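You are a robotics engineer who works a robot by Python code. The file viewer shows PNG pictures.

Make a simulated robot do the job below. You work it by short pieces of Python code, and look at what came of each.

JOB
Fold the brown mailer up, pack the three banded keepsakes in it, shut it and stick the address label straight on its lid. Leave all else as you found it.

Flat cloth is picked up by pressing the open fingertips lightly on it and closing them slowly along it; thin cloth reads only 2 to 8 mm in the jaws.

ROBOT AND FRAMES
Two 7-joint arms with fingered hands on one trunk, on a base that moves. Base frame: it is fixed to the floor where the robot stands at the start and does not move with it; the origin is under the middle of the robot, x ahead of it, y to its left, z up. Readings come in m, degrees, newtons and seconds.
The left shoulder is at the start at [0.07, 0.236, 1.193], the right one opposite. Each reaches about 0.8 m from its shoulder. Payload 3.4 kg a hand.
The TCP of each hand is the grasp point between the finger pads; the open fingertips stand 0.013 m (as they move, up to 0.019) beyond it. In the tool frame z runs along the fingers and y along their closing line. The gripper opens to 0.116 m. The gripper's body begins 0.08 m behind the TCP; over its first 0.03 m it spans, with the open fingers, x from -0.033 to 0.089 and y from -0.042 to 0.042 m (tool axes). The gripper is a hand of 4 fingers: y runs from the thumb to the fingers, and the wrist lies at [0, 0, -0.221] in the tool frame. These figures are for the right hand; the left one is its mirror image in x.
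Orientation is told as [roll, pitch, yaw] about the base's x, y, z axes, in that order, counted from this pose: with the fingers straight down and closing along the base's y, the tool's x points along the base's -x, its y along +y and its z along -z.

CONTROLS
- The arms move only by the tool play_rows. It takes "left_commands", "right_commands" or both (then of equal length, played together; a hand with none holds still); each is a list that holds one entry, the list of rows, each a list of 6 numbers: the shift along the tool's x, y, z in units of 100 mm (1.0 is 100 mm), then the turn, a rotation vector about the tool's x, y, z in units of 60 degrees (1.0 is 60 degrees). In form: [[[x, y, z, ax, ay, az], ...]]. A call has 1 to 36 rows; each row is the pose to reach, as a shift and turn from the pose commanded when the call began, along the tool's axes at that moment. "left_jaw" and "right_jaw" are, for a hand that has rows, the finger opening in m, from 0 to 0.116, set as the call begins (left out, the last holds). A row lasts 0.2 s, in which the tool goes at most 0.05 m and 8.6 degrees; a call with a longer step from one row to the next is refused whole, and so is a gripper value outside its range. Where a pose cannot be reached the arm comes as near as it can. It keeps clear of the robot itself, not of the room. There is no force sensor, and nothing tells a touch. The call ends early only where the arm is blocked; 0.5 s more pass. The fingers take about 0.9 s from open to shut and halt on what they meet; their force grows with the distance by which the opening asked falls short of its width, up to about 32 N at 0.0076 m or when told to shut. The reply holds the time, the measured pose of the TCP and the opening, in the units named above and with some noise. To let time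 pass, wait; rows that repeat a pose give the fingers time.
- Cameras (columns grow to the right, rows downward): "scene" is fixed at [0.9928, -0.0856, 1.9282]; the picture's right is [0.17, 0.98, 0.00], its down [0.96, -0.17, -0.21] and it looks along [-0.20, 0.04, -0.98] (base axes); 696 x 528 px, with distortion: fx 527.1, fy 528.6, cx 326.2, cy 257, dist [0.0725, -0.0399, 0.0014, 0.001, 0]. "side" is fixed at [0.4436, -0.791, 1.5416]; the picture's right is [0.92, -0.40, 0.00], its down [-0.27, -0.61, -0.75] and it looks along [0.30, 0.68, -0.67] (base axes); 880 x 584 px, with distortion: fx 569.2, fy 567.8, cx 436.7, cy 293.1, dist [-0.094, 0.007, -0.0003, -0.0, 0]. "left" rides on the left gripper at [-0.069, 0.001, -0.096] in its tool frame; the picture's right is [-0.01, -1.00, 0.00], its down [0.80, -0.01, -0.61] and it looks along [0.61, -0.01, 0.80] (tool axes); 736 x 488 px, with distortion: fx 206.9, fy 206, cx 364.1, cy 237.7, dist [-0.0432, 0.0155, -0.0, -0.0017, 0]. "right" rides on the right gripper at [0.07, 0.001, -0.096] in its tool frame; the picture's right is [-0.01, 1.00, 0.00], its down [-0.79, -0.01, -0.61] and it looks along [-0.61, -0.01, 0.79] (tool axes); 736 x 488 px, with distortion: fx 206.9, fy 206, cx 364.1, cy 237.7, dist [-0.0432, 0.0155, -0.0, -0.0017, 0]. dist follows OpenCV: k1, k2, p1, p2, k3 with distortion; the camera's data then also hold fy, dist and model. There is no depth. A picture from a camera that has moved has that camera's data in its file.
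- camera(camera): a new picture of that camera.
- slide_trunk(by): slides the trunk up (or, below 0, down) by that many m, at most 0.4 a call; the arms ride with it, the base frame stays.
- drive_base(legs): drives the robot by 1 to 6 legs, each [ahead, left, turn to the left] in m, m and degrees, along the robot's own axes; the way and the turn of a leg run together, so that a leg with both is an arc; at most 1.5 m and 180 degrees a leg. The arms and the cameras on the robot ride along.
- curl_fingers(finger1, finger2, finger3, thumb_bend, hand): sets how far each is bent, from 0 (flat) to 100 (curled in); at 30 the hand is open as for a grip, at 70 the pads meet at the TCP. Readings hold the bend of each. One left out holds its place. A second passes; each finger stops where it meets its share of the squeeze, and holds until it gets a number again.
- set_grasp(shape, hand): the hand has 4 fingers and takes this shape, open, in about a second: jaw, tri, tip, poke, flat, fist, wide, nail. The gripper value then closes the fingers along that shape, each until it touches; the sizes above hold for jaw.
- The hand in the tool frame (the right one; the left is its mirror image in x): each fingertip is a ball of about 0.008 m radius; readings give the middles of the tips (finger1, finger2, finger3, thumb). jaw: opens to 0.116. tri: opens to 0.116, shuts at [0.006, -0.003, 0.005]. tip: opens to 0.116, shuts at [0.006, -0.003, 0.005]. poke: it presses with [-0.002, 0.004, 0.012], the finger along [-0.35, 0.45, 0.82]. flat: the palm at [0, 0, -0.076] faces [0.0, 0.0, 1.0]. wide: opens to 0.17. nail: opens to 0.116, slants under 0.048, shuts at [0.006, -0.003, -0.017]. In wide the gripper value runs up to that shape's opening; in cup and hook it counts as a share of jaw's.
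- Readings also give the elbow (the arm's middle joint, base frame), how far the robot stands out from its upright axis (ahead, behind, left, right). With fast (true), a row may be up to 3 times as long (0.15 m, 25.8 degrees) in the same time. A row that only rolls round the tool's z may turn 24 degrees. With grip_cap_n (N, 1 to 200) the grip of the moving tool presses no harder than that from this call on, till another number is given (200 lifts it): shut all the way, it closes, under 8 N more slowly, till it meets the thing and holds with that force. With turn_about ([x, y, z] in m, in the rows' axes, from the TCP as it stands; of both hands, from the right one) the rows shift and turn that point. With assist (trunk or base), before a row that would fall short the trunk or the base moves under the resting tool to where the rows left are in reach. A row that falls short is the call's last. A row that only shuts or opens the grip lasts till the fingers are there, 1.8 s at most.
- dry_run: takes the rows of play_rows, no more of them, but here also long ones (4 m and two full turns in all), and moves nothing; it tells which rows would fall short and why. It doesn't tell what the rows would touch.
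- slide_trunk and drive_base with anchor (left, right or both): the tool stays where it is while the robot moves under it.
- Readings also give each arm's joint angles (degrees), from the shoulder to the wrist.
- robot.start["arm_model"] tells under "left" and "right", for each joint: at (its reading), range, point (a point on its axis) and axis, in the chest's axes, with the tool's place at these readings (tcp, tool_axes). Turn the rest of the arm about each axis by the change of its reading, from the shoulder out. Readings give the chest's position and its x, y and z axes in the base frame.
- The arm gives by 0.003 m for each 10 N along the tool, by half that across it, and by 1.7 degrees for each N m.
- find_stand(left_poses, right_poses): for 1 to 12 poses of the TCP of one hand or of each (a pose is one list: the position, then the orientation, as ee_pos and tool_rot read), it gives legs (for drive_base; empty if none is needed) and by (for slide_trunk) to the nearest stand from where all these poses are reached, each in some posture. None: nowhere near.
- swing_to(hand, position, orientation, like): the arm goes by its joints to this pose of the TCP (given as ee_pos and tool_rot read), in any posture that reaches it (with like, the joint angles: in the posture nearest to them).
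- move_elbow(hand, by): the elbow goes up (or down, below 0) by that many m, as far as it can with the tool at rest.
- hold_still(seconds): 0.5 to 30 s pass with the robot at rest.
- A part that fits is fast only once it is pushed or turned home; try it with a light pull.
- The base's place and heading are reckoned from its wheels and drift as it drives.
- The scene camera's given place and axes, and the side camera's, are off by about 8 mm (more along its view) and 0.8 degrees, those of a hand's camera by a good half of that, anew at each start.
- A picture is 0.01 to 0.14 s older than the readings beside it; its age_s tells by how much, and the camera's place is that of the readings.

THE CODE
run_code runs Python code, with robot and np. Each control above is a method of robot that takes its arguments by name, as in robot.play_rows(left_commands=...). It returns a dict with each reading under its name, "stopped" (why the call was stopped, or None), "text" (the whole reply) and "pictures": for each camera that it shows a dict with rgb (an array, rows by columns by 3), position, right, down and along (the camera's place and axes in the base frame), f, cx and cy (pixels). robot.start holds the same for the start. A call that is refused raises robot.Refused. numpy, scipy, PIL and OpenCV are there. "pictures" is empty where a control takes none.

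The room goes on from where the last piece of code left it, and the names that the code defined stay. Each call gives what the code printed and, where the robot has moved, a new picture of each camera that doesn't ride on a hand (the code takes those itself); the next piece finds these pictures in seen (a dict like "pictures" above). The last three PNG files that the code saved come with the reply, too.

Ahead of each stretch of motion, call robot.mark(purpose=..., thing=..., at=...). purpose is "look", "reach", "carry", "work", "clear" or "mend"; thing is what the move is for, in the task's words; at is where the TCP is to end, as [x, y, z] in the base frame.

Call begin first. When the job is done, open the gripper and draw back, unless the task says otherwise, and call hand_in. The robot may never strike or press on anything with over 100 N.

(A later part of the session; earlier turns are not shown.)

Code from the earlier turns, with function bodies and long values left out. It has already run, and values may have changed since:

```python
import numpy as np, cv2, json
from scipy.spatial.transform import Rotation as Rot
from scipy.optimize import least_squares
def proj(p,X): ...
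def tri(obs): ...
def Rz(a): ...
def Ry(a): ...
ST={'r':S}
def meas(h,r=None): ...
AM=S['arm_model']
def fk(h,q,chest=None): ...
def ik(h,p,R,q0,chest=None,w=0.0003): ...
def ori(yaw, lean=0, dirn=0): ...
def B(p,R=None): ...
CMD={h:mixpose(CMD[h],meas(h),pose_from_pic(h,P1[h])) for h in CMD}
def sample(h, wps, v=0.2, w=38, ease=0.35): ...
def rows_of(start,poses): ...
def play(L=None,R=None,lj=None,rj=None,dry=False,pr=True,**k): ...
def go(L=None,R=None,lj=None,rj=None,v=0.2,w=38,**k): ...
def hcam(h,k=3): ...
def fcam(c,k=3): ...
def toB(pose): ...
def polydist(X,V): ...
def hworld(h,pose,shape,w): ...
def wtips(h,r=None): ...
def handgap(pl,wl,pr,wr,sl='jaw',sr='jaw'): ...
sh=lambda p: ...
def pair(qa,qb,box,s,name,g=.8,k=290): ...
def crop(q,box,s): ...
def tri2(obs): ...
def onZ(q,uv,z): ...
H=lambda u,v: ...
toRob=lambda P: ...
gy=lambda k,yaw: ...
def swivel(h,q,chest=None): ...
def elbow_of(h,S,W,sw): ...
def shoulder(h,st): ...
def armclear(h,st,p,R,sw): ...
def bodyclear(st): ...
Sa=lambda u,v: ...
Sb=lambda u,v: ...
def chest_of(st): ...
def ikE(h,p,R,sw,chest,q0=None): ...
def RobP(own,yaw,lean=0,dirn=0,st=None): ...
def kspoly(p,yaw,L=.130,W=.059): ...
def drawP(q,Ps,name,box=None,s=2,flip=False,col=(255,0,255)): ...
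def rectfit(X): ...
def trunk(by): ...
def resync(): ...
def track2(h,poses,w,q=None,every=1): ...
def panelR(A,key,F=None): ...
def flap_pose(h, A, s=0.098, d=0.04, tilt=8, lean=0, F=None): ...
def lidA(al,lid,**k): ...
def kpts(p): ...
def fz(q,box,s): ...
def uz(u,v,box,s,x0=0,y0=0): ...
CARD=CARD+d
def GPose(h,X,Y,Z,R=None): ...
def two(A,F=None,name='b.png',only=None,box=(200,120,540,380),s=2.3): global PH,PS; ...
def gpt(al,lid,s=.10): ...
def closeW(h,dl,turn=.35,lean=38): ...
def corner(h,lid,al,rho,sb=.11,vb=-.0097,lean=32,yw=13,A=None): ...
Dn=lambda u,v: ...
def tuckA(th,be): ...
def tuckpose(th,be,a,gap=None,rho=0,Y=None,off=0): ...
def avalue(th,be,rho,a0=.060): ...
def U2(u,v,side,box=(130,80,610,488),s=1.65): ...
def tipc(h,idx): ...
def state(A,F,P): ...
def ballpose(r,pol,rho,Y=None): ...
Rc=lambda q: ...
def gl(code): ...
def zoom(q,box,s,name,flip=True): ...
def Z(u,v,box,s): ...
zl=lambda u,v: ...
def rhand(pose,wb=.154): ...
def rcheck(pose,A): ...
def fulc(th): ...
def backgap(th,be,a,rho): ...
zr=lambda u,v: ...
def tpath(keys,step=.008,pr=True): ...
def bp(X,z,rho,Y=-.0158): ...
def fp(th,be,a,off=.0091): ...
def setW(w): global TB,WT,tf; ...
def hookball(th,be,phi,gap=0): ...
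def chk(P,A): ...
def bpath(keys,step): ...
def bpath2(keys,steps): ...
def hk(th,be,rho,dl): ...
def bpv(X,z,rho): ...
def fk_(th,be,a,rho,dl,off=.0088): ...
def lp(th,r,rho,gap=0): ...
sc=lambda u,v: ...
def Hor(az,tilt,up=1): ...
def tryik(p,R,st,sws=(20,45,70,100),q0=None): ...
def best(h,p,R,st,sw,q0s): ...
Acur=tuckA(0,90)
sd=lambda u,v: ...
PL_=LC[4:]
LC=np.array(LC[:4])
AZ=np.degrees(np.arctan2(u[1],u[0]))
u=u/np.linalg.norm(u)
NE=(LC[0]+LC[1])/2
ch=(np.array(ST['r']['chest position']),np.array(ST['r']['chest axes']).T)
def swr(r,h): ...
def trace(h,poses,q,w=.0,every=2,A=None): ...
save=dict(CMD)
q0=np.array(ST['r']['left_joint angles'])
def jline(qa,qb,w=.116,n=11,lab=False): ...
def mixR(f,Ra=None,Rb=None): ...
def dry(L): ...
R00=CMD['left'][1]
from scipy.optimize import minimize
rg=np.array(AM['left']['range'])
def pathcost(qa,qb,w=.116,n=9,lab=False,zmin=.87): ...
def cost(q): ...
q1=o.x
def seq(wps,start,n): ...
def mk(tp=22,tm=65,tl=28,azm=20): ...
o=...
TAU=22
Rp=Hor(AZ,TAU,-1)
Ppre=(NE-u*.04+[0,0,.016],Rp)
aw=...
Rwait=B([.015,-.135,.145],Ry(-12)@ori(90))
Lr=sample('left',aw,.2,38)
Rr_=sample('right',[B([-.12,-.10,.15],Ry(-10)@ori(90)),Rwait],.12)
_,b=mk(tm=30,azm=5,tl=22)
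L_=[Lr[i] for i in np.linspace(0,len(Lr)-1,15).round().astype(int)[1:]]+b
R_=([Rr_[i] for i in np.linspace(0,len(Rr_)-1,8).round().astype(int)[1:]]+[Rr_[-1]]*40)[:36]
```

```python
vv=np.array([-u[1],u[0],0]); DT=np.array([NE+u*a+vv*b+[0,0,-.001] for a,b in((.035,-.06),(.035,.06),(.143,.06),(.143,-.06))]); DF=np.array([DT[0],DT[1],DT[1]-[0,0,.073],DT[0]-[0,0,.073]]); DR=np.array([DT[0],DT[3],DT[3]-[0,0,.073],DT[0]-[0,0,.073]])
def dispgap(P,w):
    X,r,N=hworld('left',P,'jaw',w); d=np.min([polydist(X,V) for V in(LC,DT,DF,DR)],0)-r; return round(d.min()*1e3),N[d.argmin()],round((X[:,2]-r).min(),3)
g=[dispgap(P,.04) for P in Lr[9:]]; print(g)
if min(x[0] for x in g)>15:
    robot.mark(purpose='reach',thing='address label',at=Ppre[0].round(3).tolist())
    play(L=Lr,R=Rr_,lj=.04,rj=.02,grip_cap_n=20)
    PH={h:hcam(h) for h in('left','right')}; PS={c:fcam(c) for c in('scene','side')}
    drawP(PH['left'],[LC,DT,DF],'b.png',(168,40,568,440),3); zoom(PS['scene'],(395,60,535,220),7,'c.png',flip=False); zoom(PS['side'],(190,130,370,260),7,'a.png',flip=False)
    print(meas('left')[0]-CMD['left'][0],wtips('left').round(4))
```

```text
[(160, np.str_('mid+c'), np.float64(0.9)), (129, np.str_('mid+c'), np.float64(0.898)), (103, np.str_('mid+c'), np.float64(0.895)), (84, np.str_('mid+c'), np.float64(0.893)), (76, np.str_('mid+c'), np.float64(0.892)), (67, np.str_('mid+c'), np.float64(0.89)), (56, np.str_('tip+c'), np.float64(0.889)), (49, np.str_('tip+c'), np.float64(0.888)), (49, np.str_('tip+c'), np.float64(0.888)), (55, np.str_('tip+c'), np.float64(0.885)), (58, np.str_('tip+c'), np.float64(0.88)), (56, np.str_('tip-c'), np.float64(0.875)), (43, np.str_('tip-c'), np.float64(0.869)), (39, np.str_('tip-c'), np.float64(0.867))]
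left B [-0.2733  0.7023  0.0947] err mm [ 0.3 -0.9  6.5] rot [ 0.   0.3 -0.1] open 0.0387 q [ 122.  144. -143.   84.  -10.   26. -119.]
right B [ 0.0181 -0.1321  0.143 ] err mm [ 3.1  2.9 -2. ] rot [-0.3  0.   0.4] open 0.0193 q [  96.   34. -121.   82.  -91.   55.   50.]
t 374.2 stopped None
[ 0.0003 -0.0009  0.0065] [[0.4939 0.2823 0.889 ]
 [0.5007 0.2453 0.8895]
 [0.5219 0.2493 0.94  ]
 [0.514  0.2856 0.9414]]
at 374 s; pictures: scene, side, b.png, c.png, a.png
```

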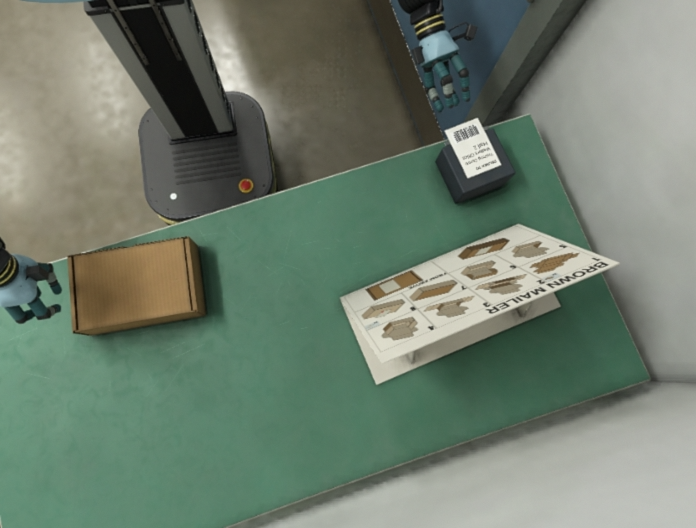

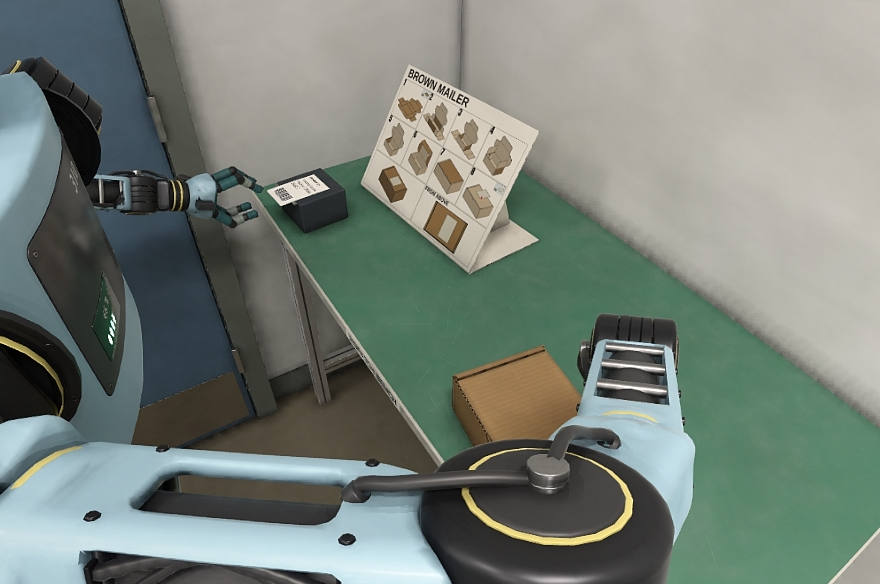

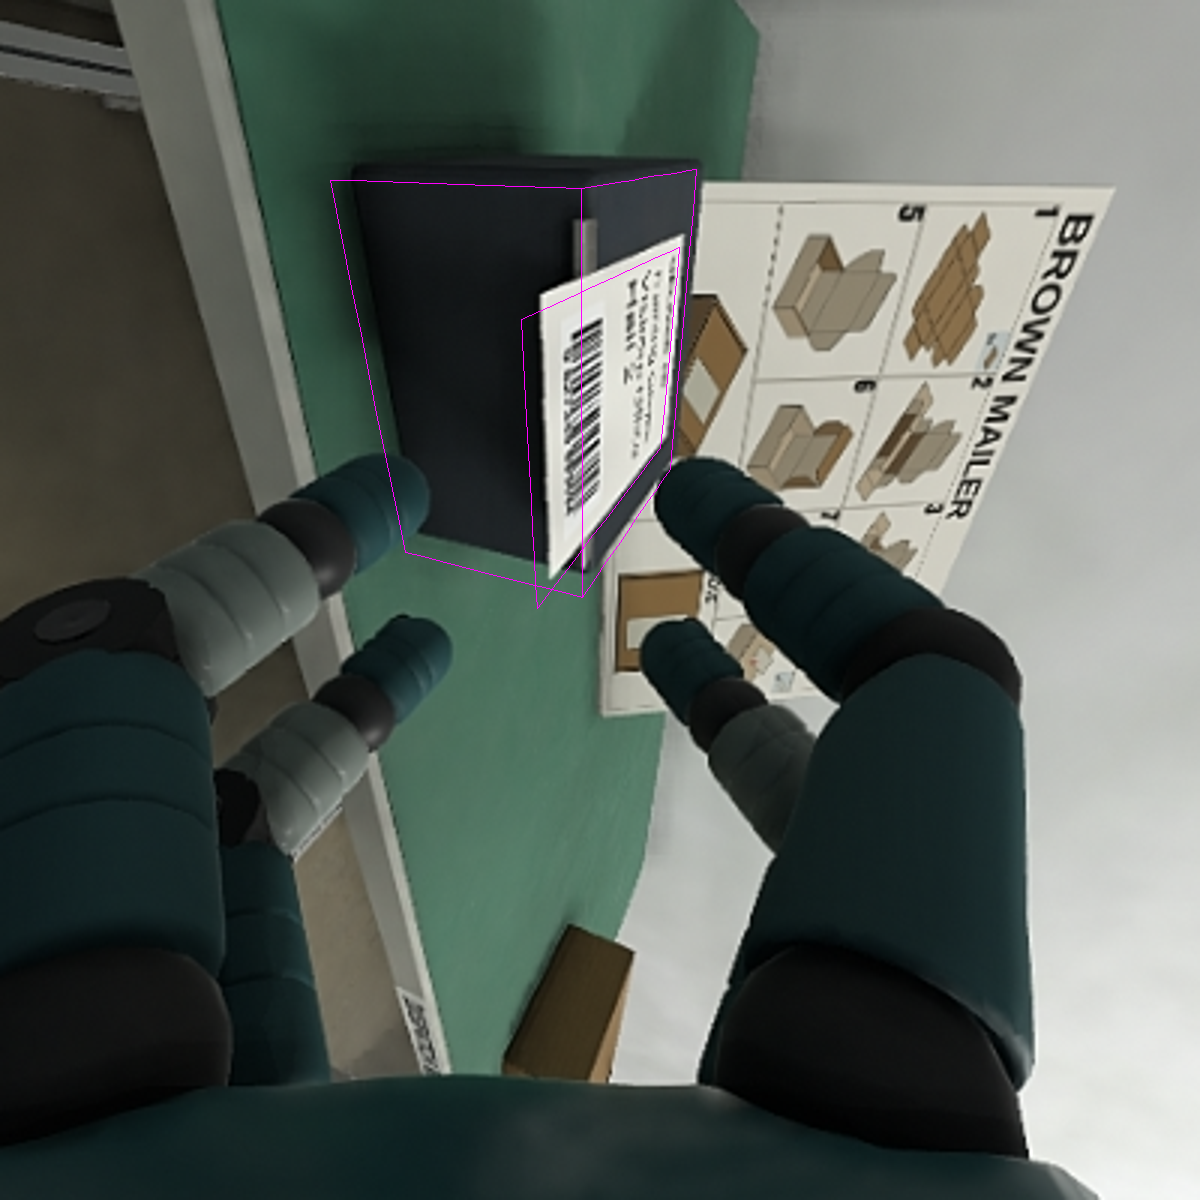

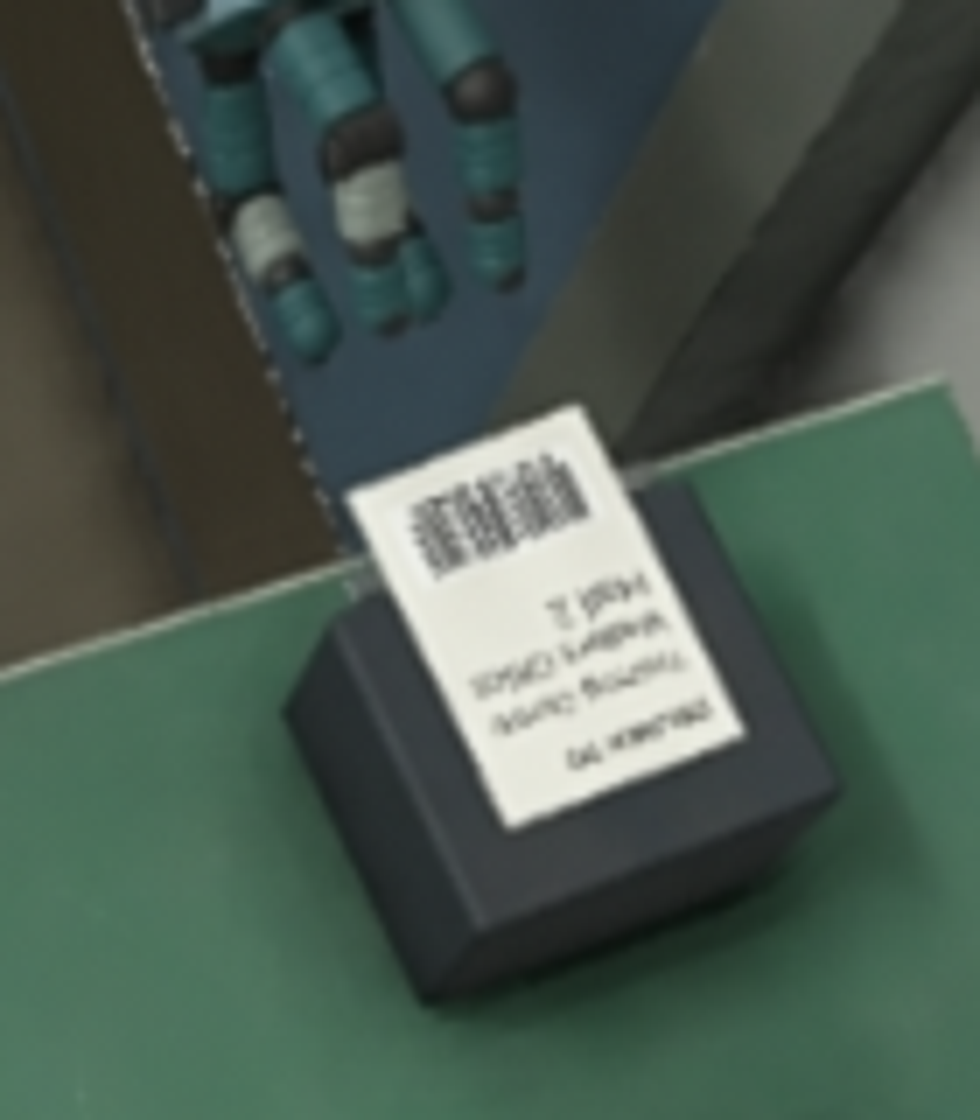

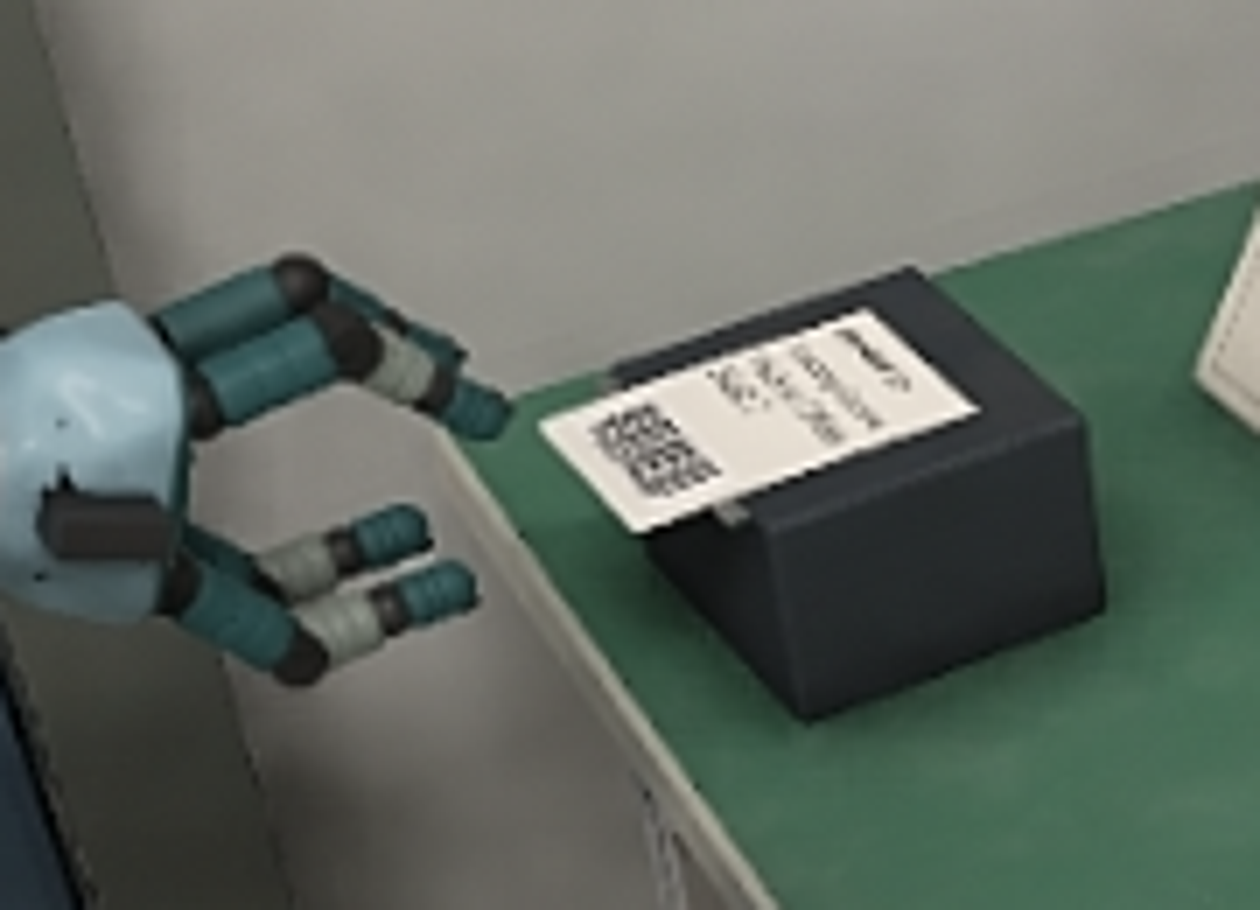

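```python
ql=PH['left']; hl=lambda u,v:np.array([168+(u+.5)/3-.5,40+(v+.5)/3-.5]); sc2=lambda u,v:np.array([395+(u+.5)/7-.5,60+(v+.5)/7-.5]); sd2=lambda u,v:np.array([190+(u+.5)/7-.5,130+(v+.5)/7-.5])
w=wtips('left')
for i,a,b in((1,(314,337),(451,589)),(0,(426,295),(404,531)),(2,(386,308),(483,416))):
    X,e=tri([(PS['scene'],sc2(*a)),(PS['side'],sd2(*b))]); print(i,X.round(4),e,'tips-fixed',(w[i]-X).round(4))
pts=np.array([LC[0],LC[1],LC[2],PL_[2]*0+DF[3]*0+DT[1]-[0,0,.073],DT[2]]); uv=np.array([hl(552,578),hl(540,294),hl(684,234),hl(353,166),hl(703,161)])
def f(v):
    X=(pts-NE)@Rz(v[3]).T+NE+v[:3]; return np.r_[((proj(ql,X)-uv)*np.array([1,1,1,.5,.5])[:,None]).ravel(),v[3]*.3]
o=least_squares(f,np.zeros(4)); print(o.x.round(4),o.fun.round(1),'along',(o.x[:3]@u).round(4),'left',(o.x[:3]@vv).round(4))
print(ql['pose'][0],meas('left')[0],CMD['left'][0])
```

```text
1 [0.4947 0.2399 0.888 ] [0.18, 0.2] tips-fixed [0.0061 0.0054 0.0015]
0 [0.4874 0.2764 0.8886] [0.37, 0.39] tips-fixed [0.0065 0.0059 0.0004]
2 [0.5149 0.2453 0.9396] [0.14, 0.12] tips-fixed [0.007  0.004  0.0004]
[ 0.0107  0.0049 -0.001  -0.0261] [-0.5 -0.2  0.1  0.2  0.6  0.1 -0.   0.  -0.2 -0.2 -0. ] along 0.0115 left 0.0026
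[0.503  0.2653 0.917 ] [0.5031 0.2647 0.9172] [0.5028 0.2656 0.9107]
at 374 s; pictures: none, as the robot has not moved
```

```python
DL=u*.009+vv*.003; LC=LC+DL; NE=NE+DL; DT=DT+DL; DF=DF+DL; DR=DR+DL
TL=np.array([0,-.0008,.006]); Ppick=(NE+u*.008+[0,0,.002]-TL,Rp)
robot.mark(purpose='reach',thing='address label',at=(Ppick[0]+TL).round(3).tolist())
go(L=[(Ppick[0]-u*.022+[0,0,.003],Rp),Ppick],lj=.024,v=.08)
PH['left']=ql=hcam('left'); drawP(ql,[LC,DT,DF],'b.png',(248,140,488,340),5); PS={c:fcam(c) for c in('scene','side')}; zoom(PS['scene'],(415,80,535,200),8,'c.png',flip=False); zoom(PS['side'],(220,145,350,245),9,'a.png',flip=False)
w=wtips('left'); print(meas('left')[0]-CMD['left'][0]); print(np.c_[(w-NE)@u,(w-NE)@vv,w[:,2]-NE[2]].round(4))
```

```text
left B [-0.2204  0.7181  0.0745] err mm [-1.6 -1.5  6.3] rot [ 0.   0.3 -0.1] open 0.0243 q [ 138.  142. -146.   74.  -28.   26. -107.]
right B [ 0.018  -0.1322  0.1435] err mm [ 3.   2.8 -1.5] rot [-0.3  0.   0.4] open 0.0193 q [  96.   34. -121.   83.  -91.   55.   50.]
t 376.1 stopped None
[-0.0017 -0.0014  0.0063]
[[ 0.0037  0.0189 -0.0185]
 [ 0.0018 -0.0187 -0.0181]
 [ 0.0184 -0.0187  0.0186]
 [ 0.0182  0.0187  0.0185]]
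at 376 s; pictures: scene, side, b.png, c.png, a.png
```

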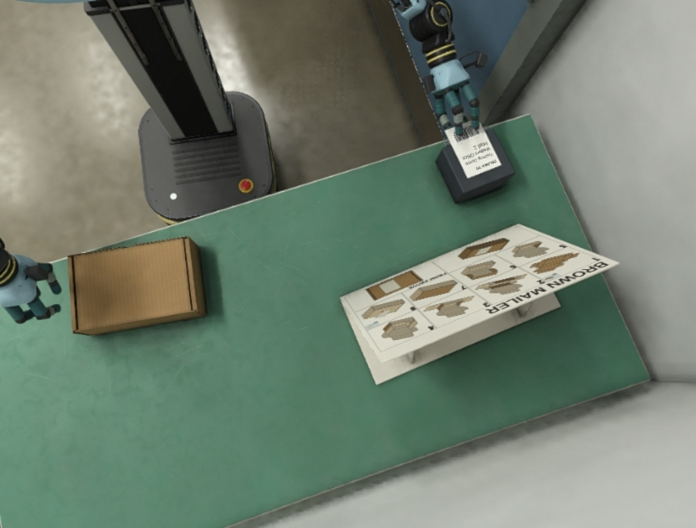

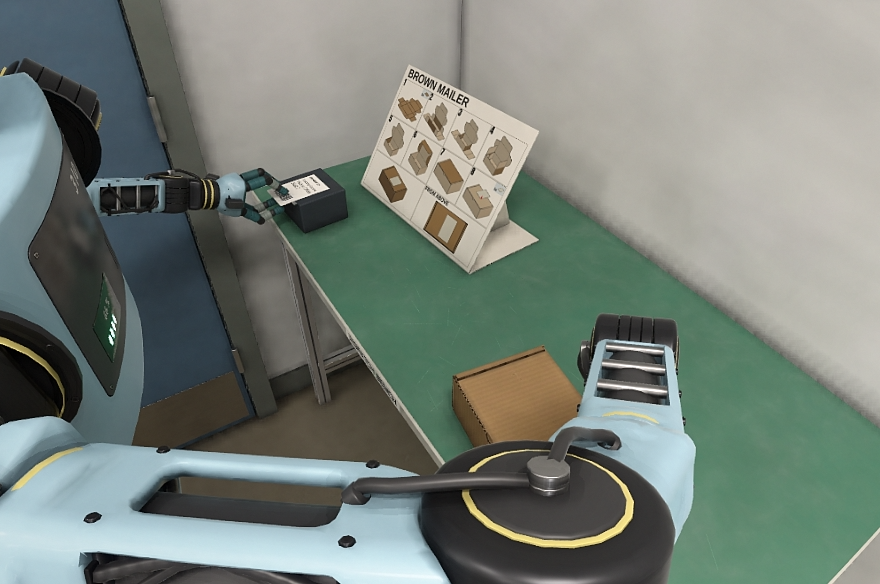

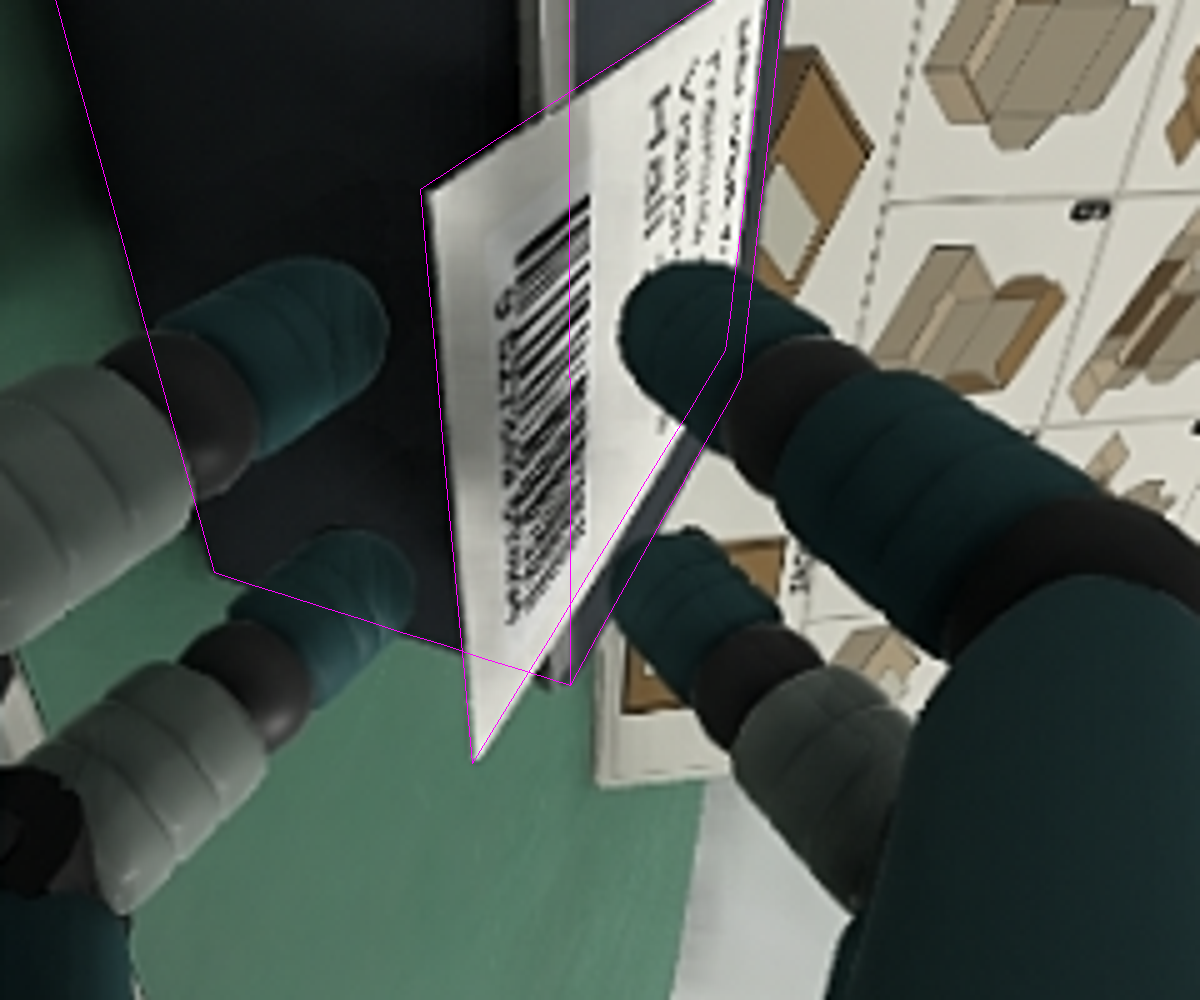

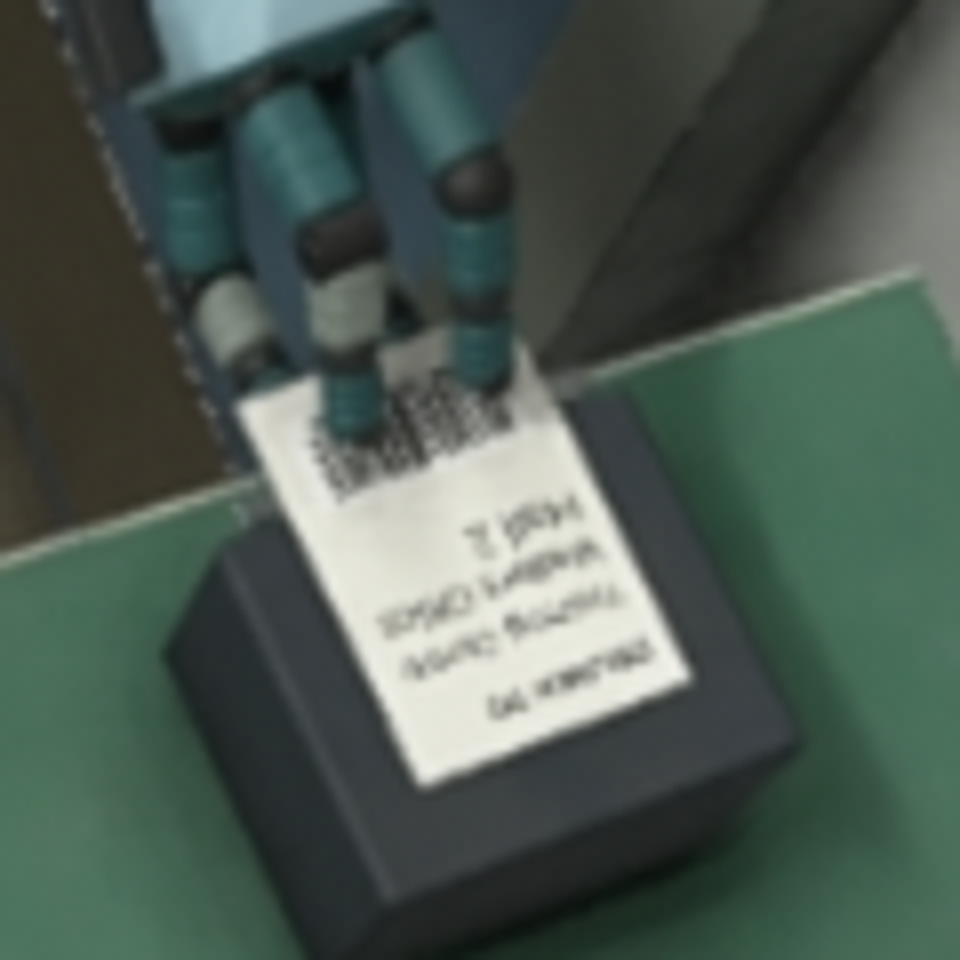

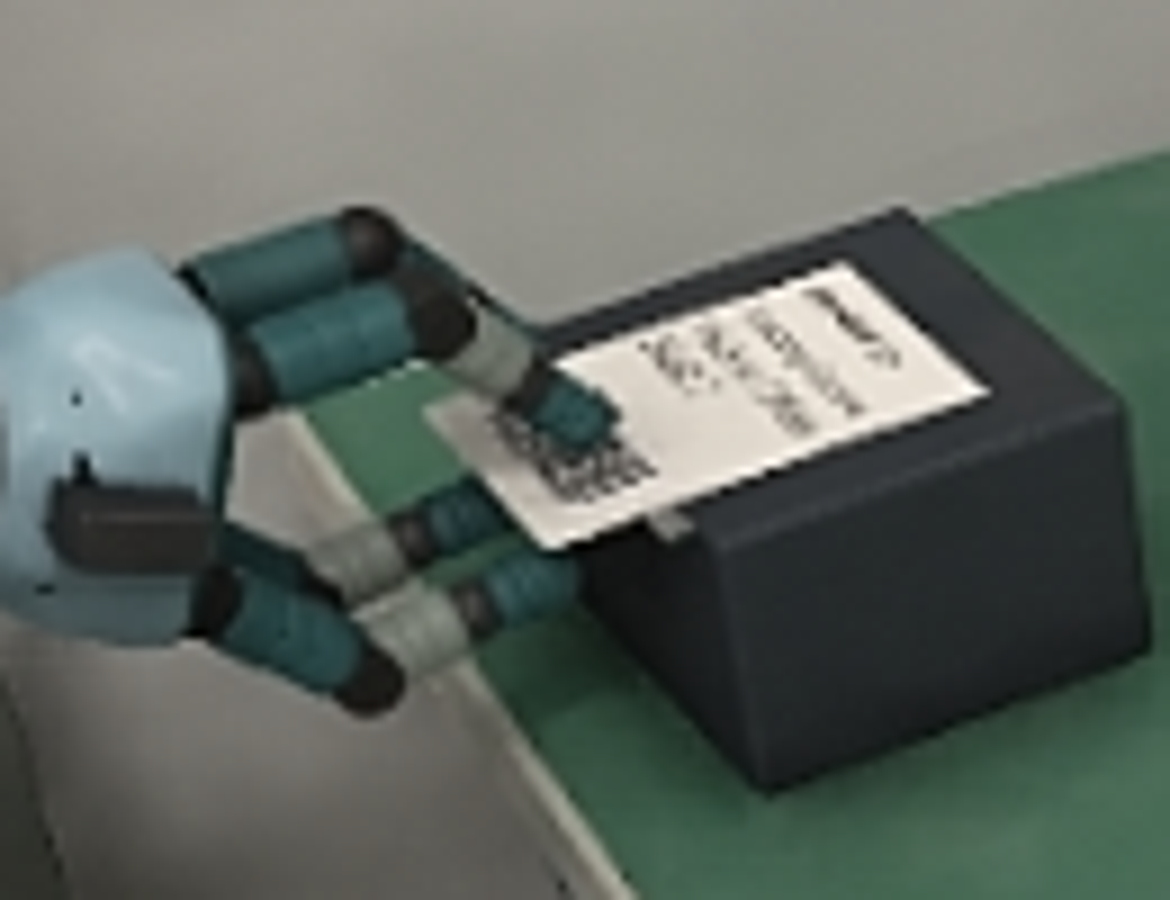

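```python
Ppick=(Ppick[0]+u*.003+[0,0,.0005],Rp)
robot.mark(purpose='reach',thing='address label',at=(Ppick[0]+TL).round(3).tolist())
play(L=[Ppick],lj=.012,pr=False); play(L=[Ppick],lj=0,grip_cap_n=18)
PH['left']=ql=hcam('left'); drawP(ql,[LC,DT,DF],'b.png',(248,100,488,340),5); PS={c:fcam(c) for c in('scene','side')}; zoom(PS['scene'],(415,80,535,200),8,'c.png',flip=False); zoom(PS['side'],(220,145,350,245),9,'a.png',flip=False)
w=wtips('left'); print(meas('left')[0]-CMD['left'][0],ST['r']['left_fingertips']); print(np.c_[(w-NE)@u,(w-NE)@vv,w[:,2]-NE[2]].round(4))
```

```text
left B [-0.2154  0.7195  0.074 ] err mm [ 0.4 -0.7  5.3] rot [ 0.1  0.3 -0.1] open 0.0038 q [ 139.  142. -147.   73.  -28.   26. -107.]
right B [ 0.0183 -0.1322  0.1433] err mm [ 3.3  2.8 -1.7] rot [-0.3  0.1  0.4] open 0.0193 q [  96.   34. -121.   83.  -91.   55.   50.]
t 378.5 stopped None
[ 0.0004 -0.0007  0.0053] [[-0.0181, 0.0032, 0.0022], [0.0192, 0.0019, 0.003], [0.0187, -0.0094, 0.0038], [-0.0192, -0.0092, 0.0028]]
[[ 0.0122  0.0181 -0.002 ]
 [ 0.0134 -0.0192 -0.0012]
 [ 0.0184 -0.0188  0.009 ]
 [ 0.0175  0.0191  0.0093]]
at 378 s; pictures: scene, side, b.png, c.png, a.png
```

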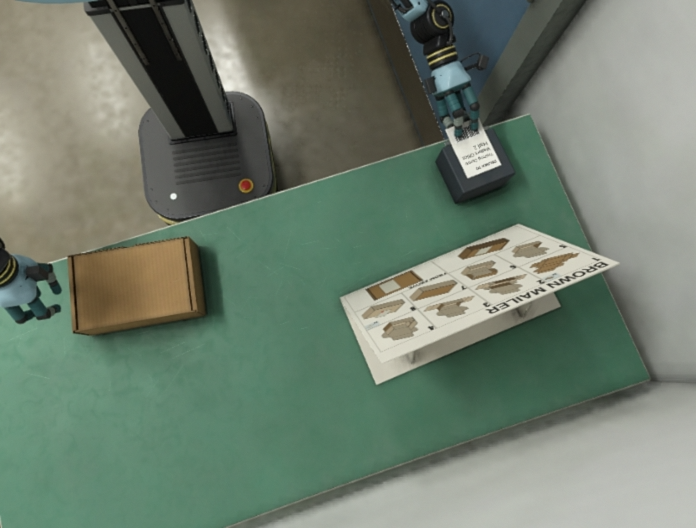

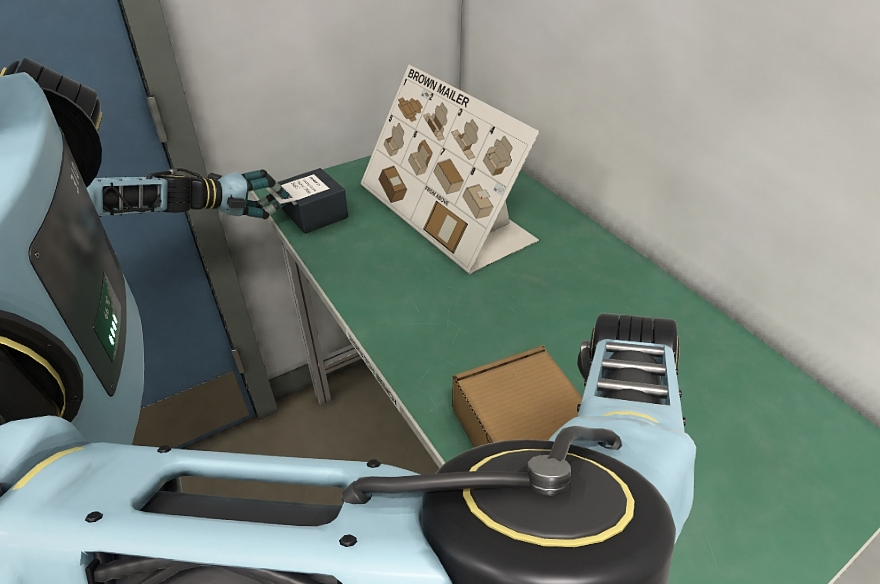

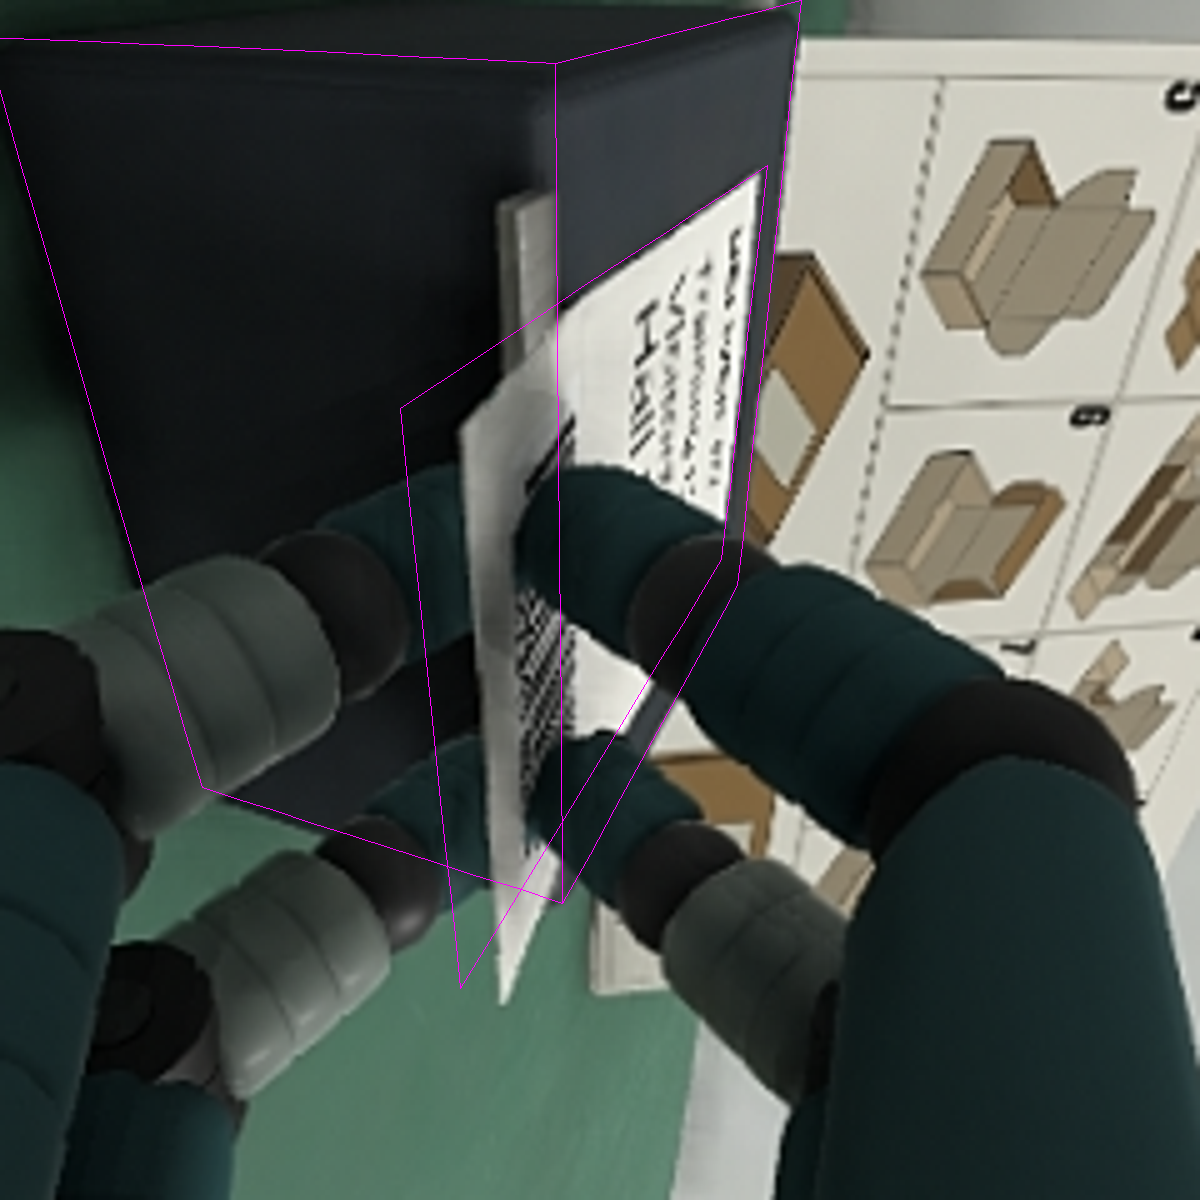

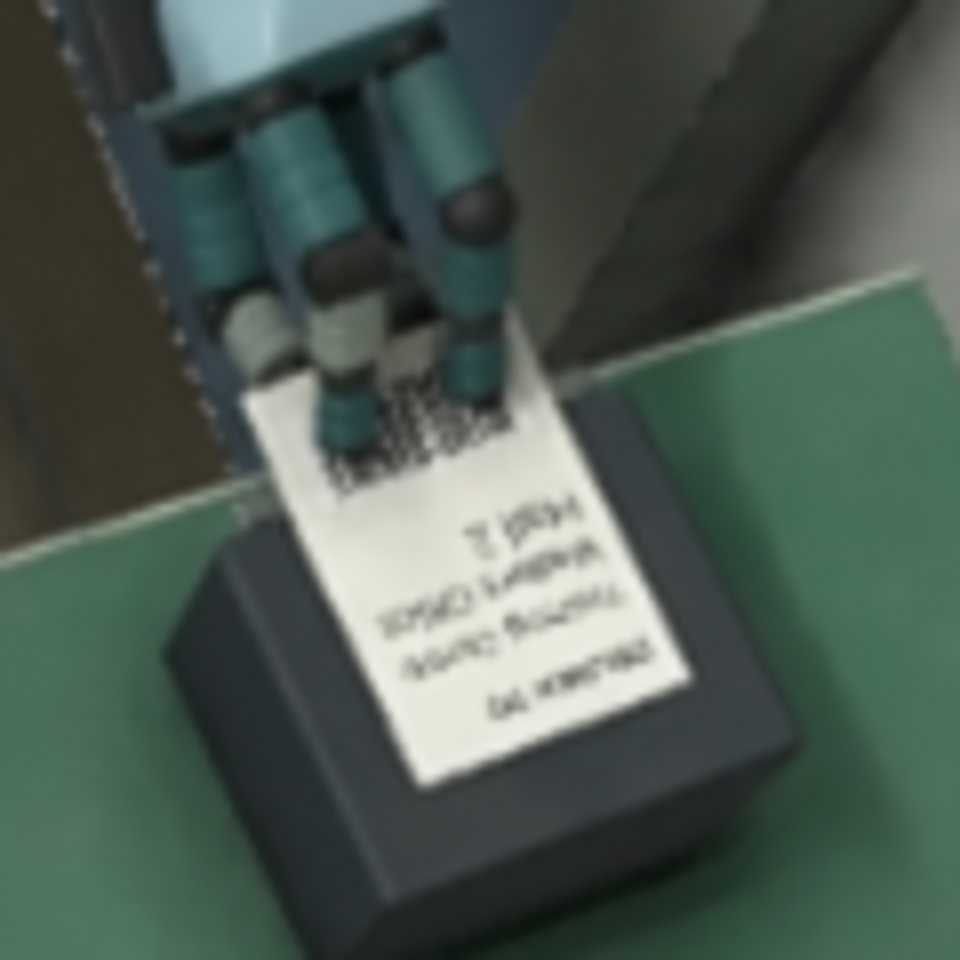

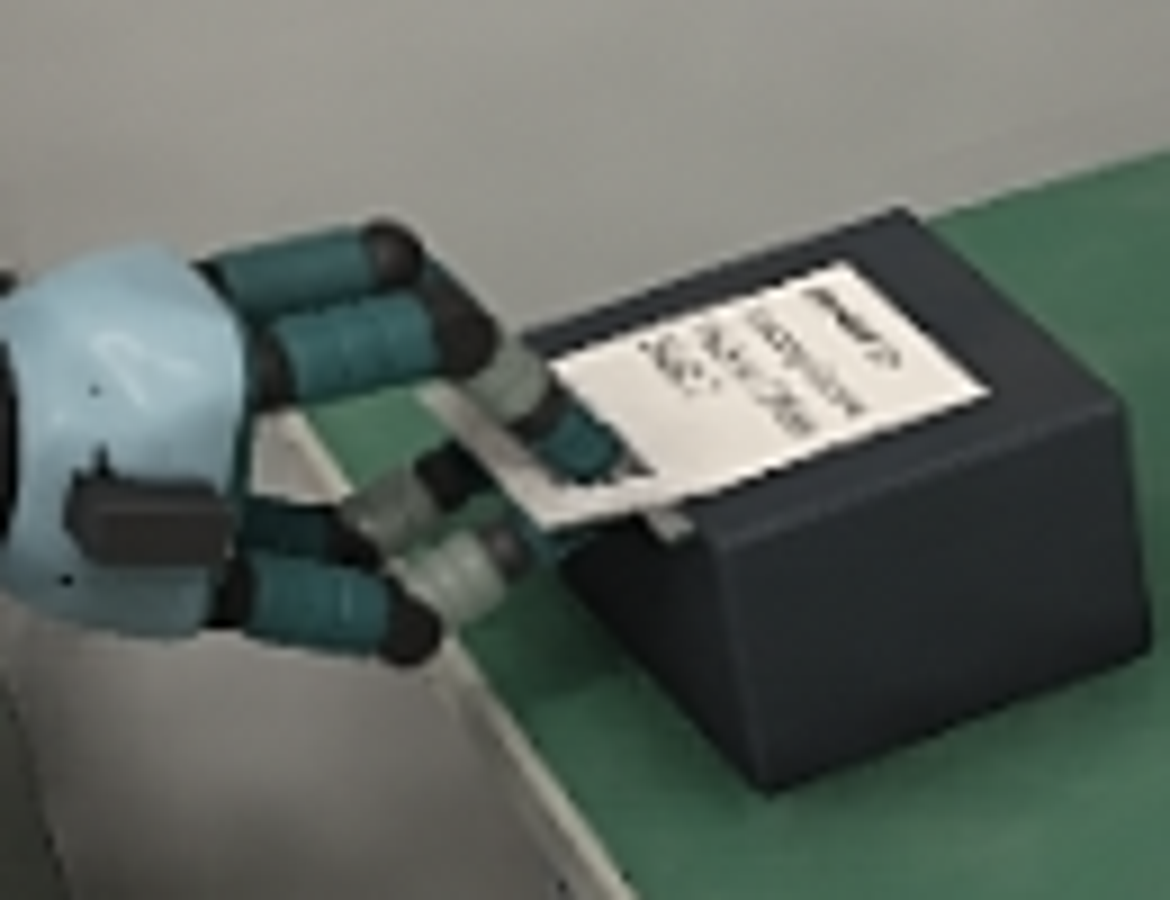

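```python
rows=[(Ppick[0]+u*f*.34+[0,0,f],Rp) for f in(.004,.010,.017,.024,.031,.038,.043)]
robot.mark(purpose='work',thing='address label',at=(rows[-1][0]+TL).round(3).tolist())
play(L=rows)
PH['left']=ql=hcam('left'); drawP(ql,[DT,DF],'b.png',(248,100,488,340),5); PS={c:fcam(c) for c in('scene','side')}; zoom(PS['scene'],(415,80,535,200),8,'c.png',flip=False); zoom(PS['side'],(220,135,350,235),9,'a.png',flip=False)
w=wtips('left'); print(meas('left')[0]-CMD['left'][0],ST['r']['left_fingertips']); print(np.c_[(w-NE)@u,(w-NE)@vv,w[:,2]-NE[2]].round(4))
```

```text
left B [-0.2016  0.7219  0.1166] err mm [-0.  -1.5  4.9] rot [ 0.   0.3 -0.1] open 0.0032 q [ 131.  138. -144.   82.  -27.   21. -100.]
right B [ 0.0181 -0.1321  0.1434] err mm [ 3.1  2.9 -1.6] rot [-0.3  0.   0.4] open 0.0193 q [  96.   34. -121.   83.  -91.   55.   50.]
t 380.5 stopped None
[-0.     -0.0015  0.0049] [[-0.0181, 0.0032, 0.0022], [0.0192, 0.0033, 0.0057], [0.019, -0.0055, 0.0026], [-0.0188, -0.0085, 0.0034]]
[[ 0.0263  0.0174  0.0406]
 [ 0.0294 -0.0199  0.0391]
 [ 0.0299 -0.0197  0.0484]
 [ 0.0318  0.0181  0.051 ]]
at 381 s; pictures: scene, side, b.png, c.png, a.png
```

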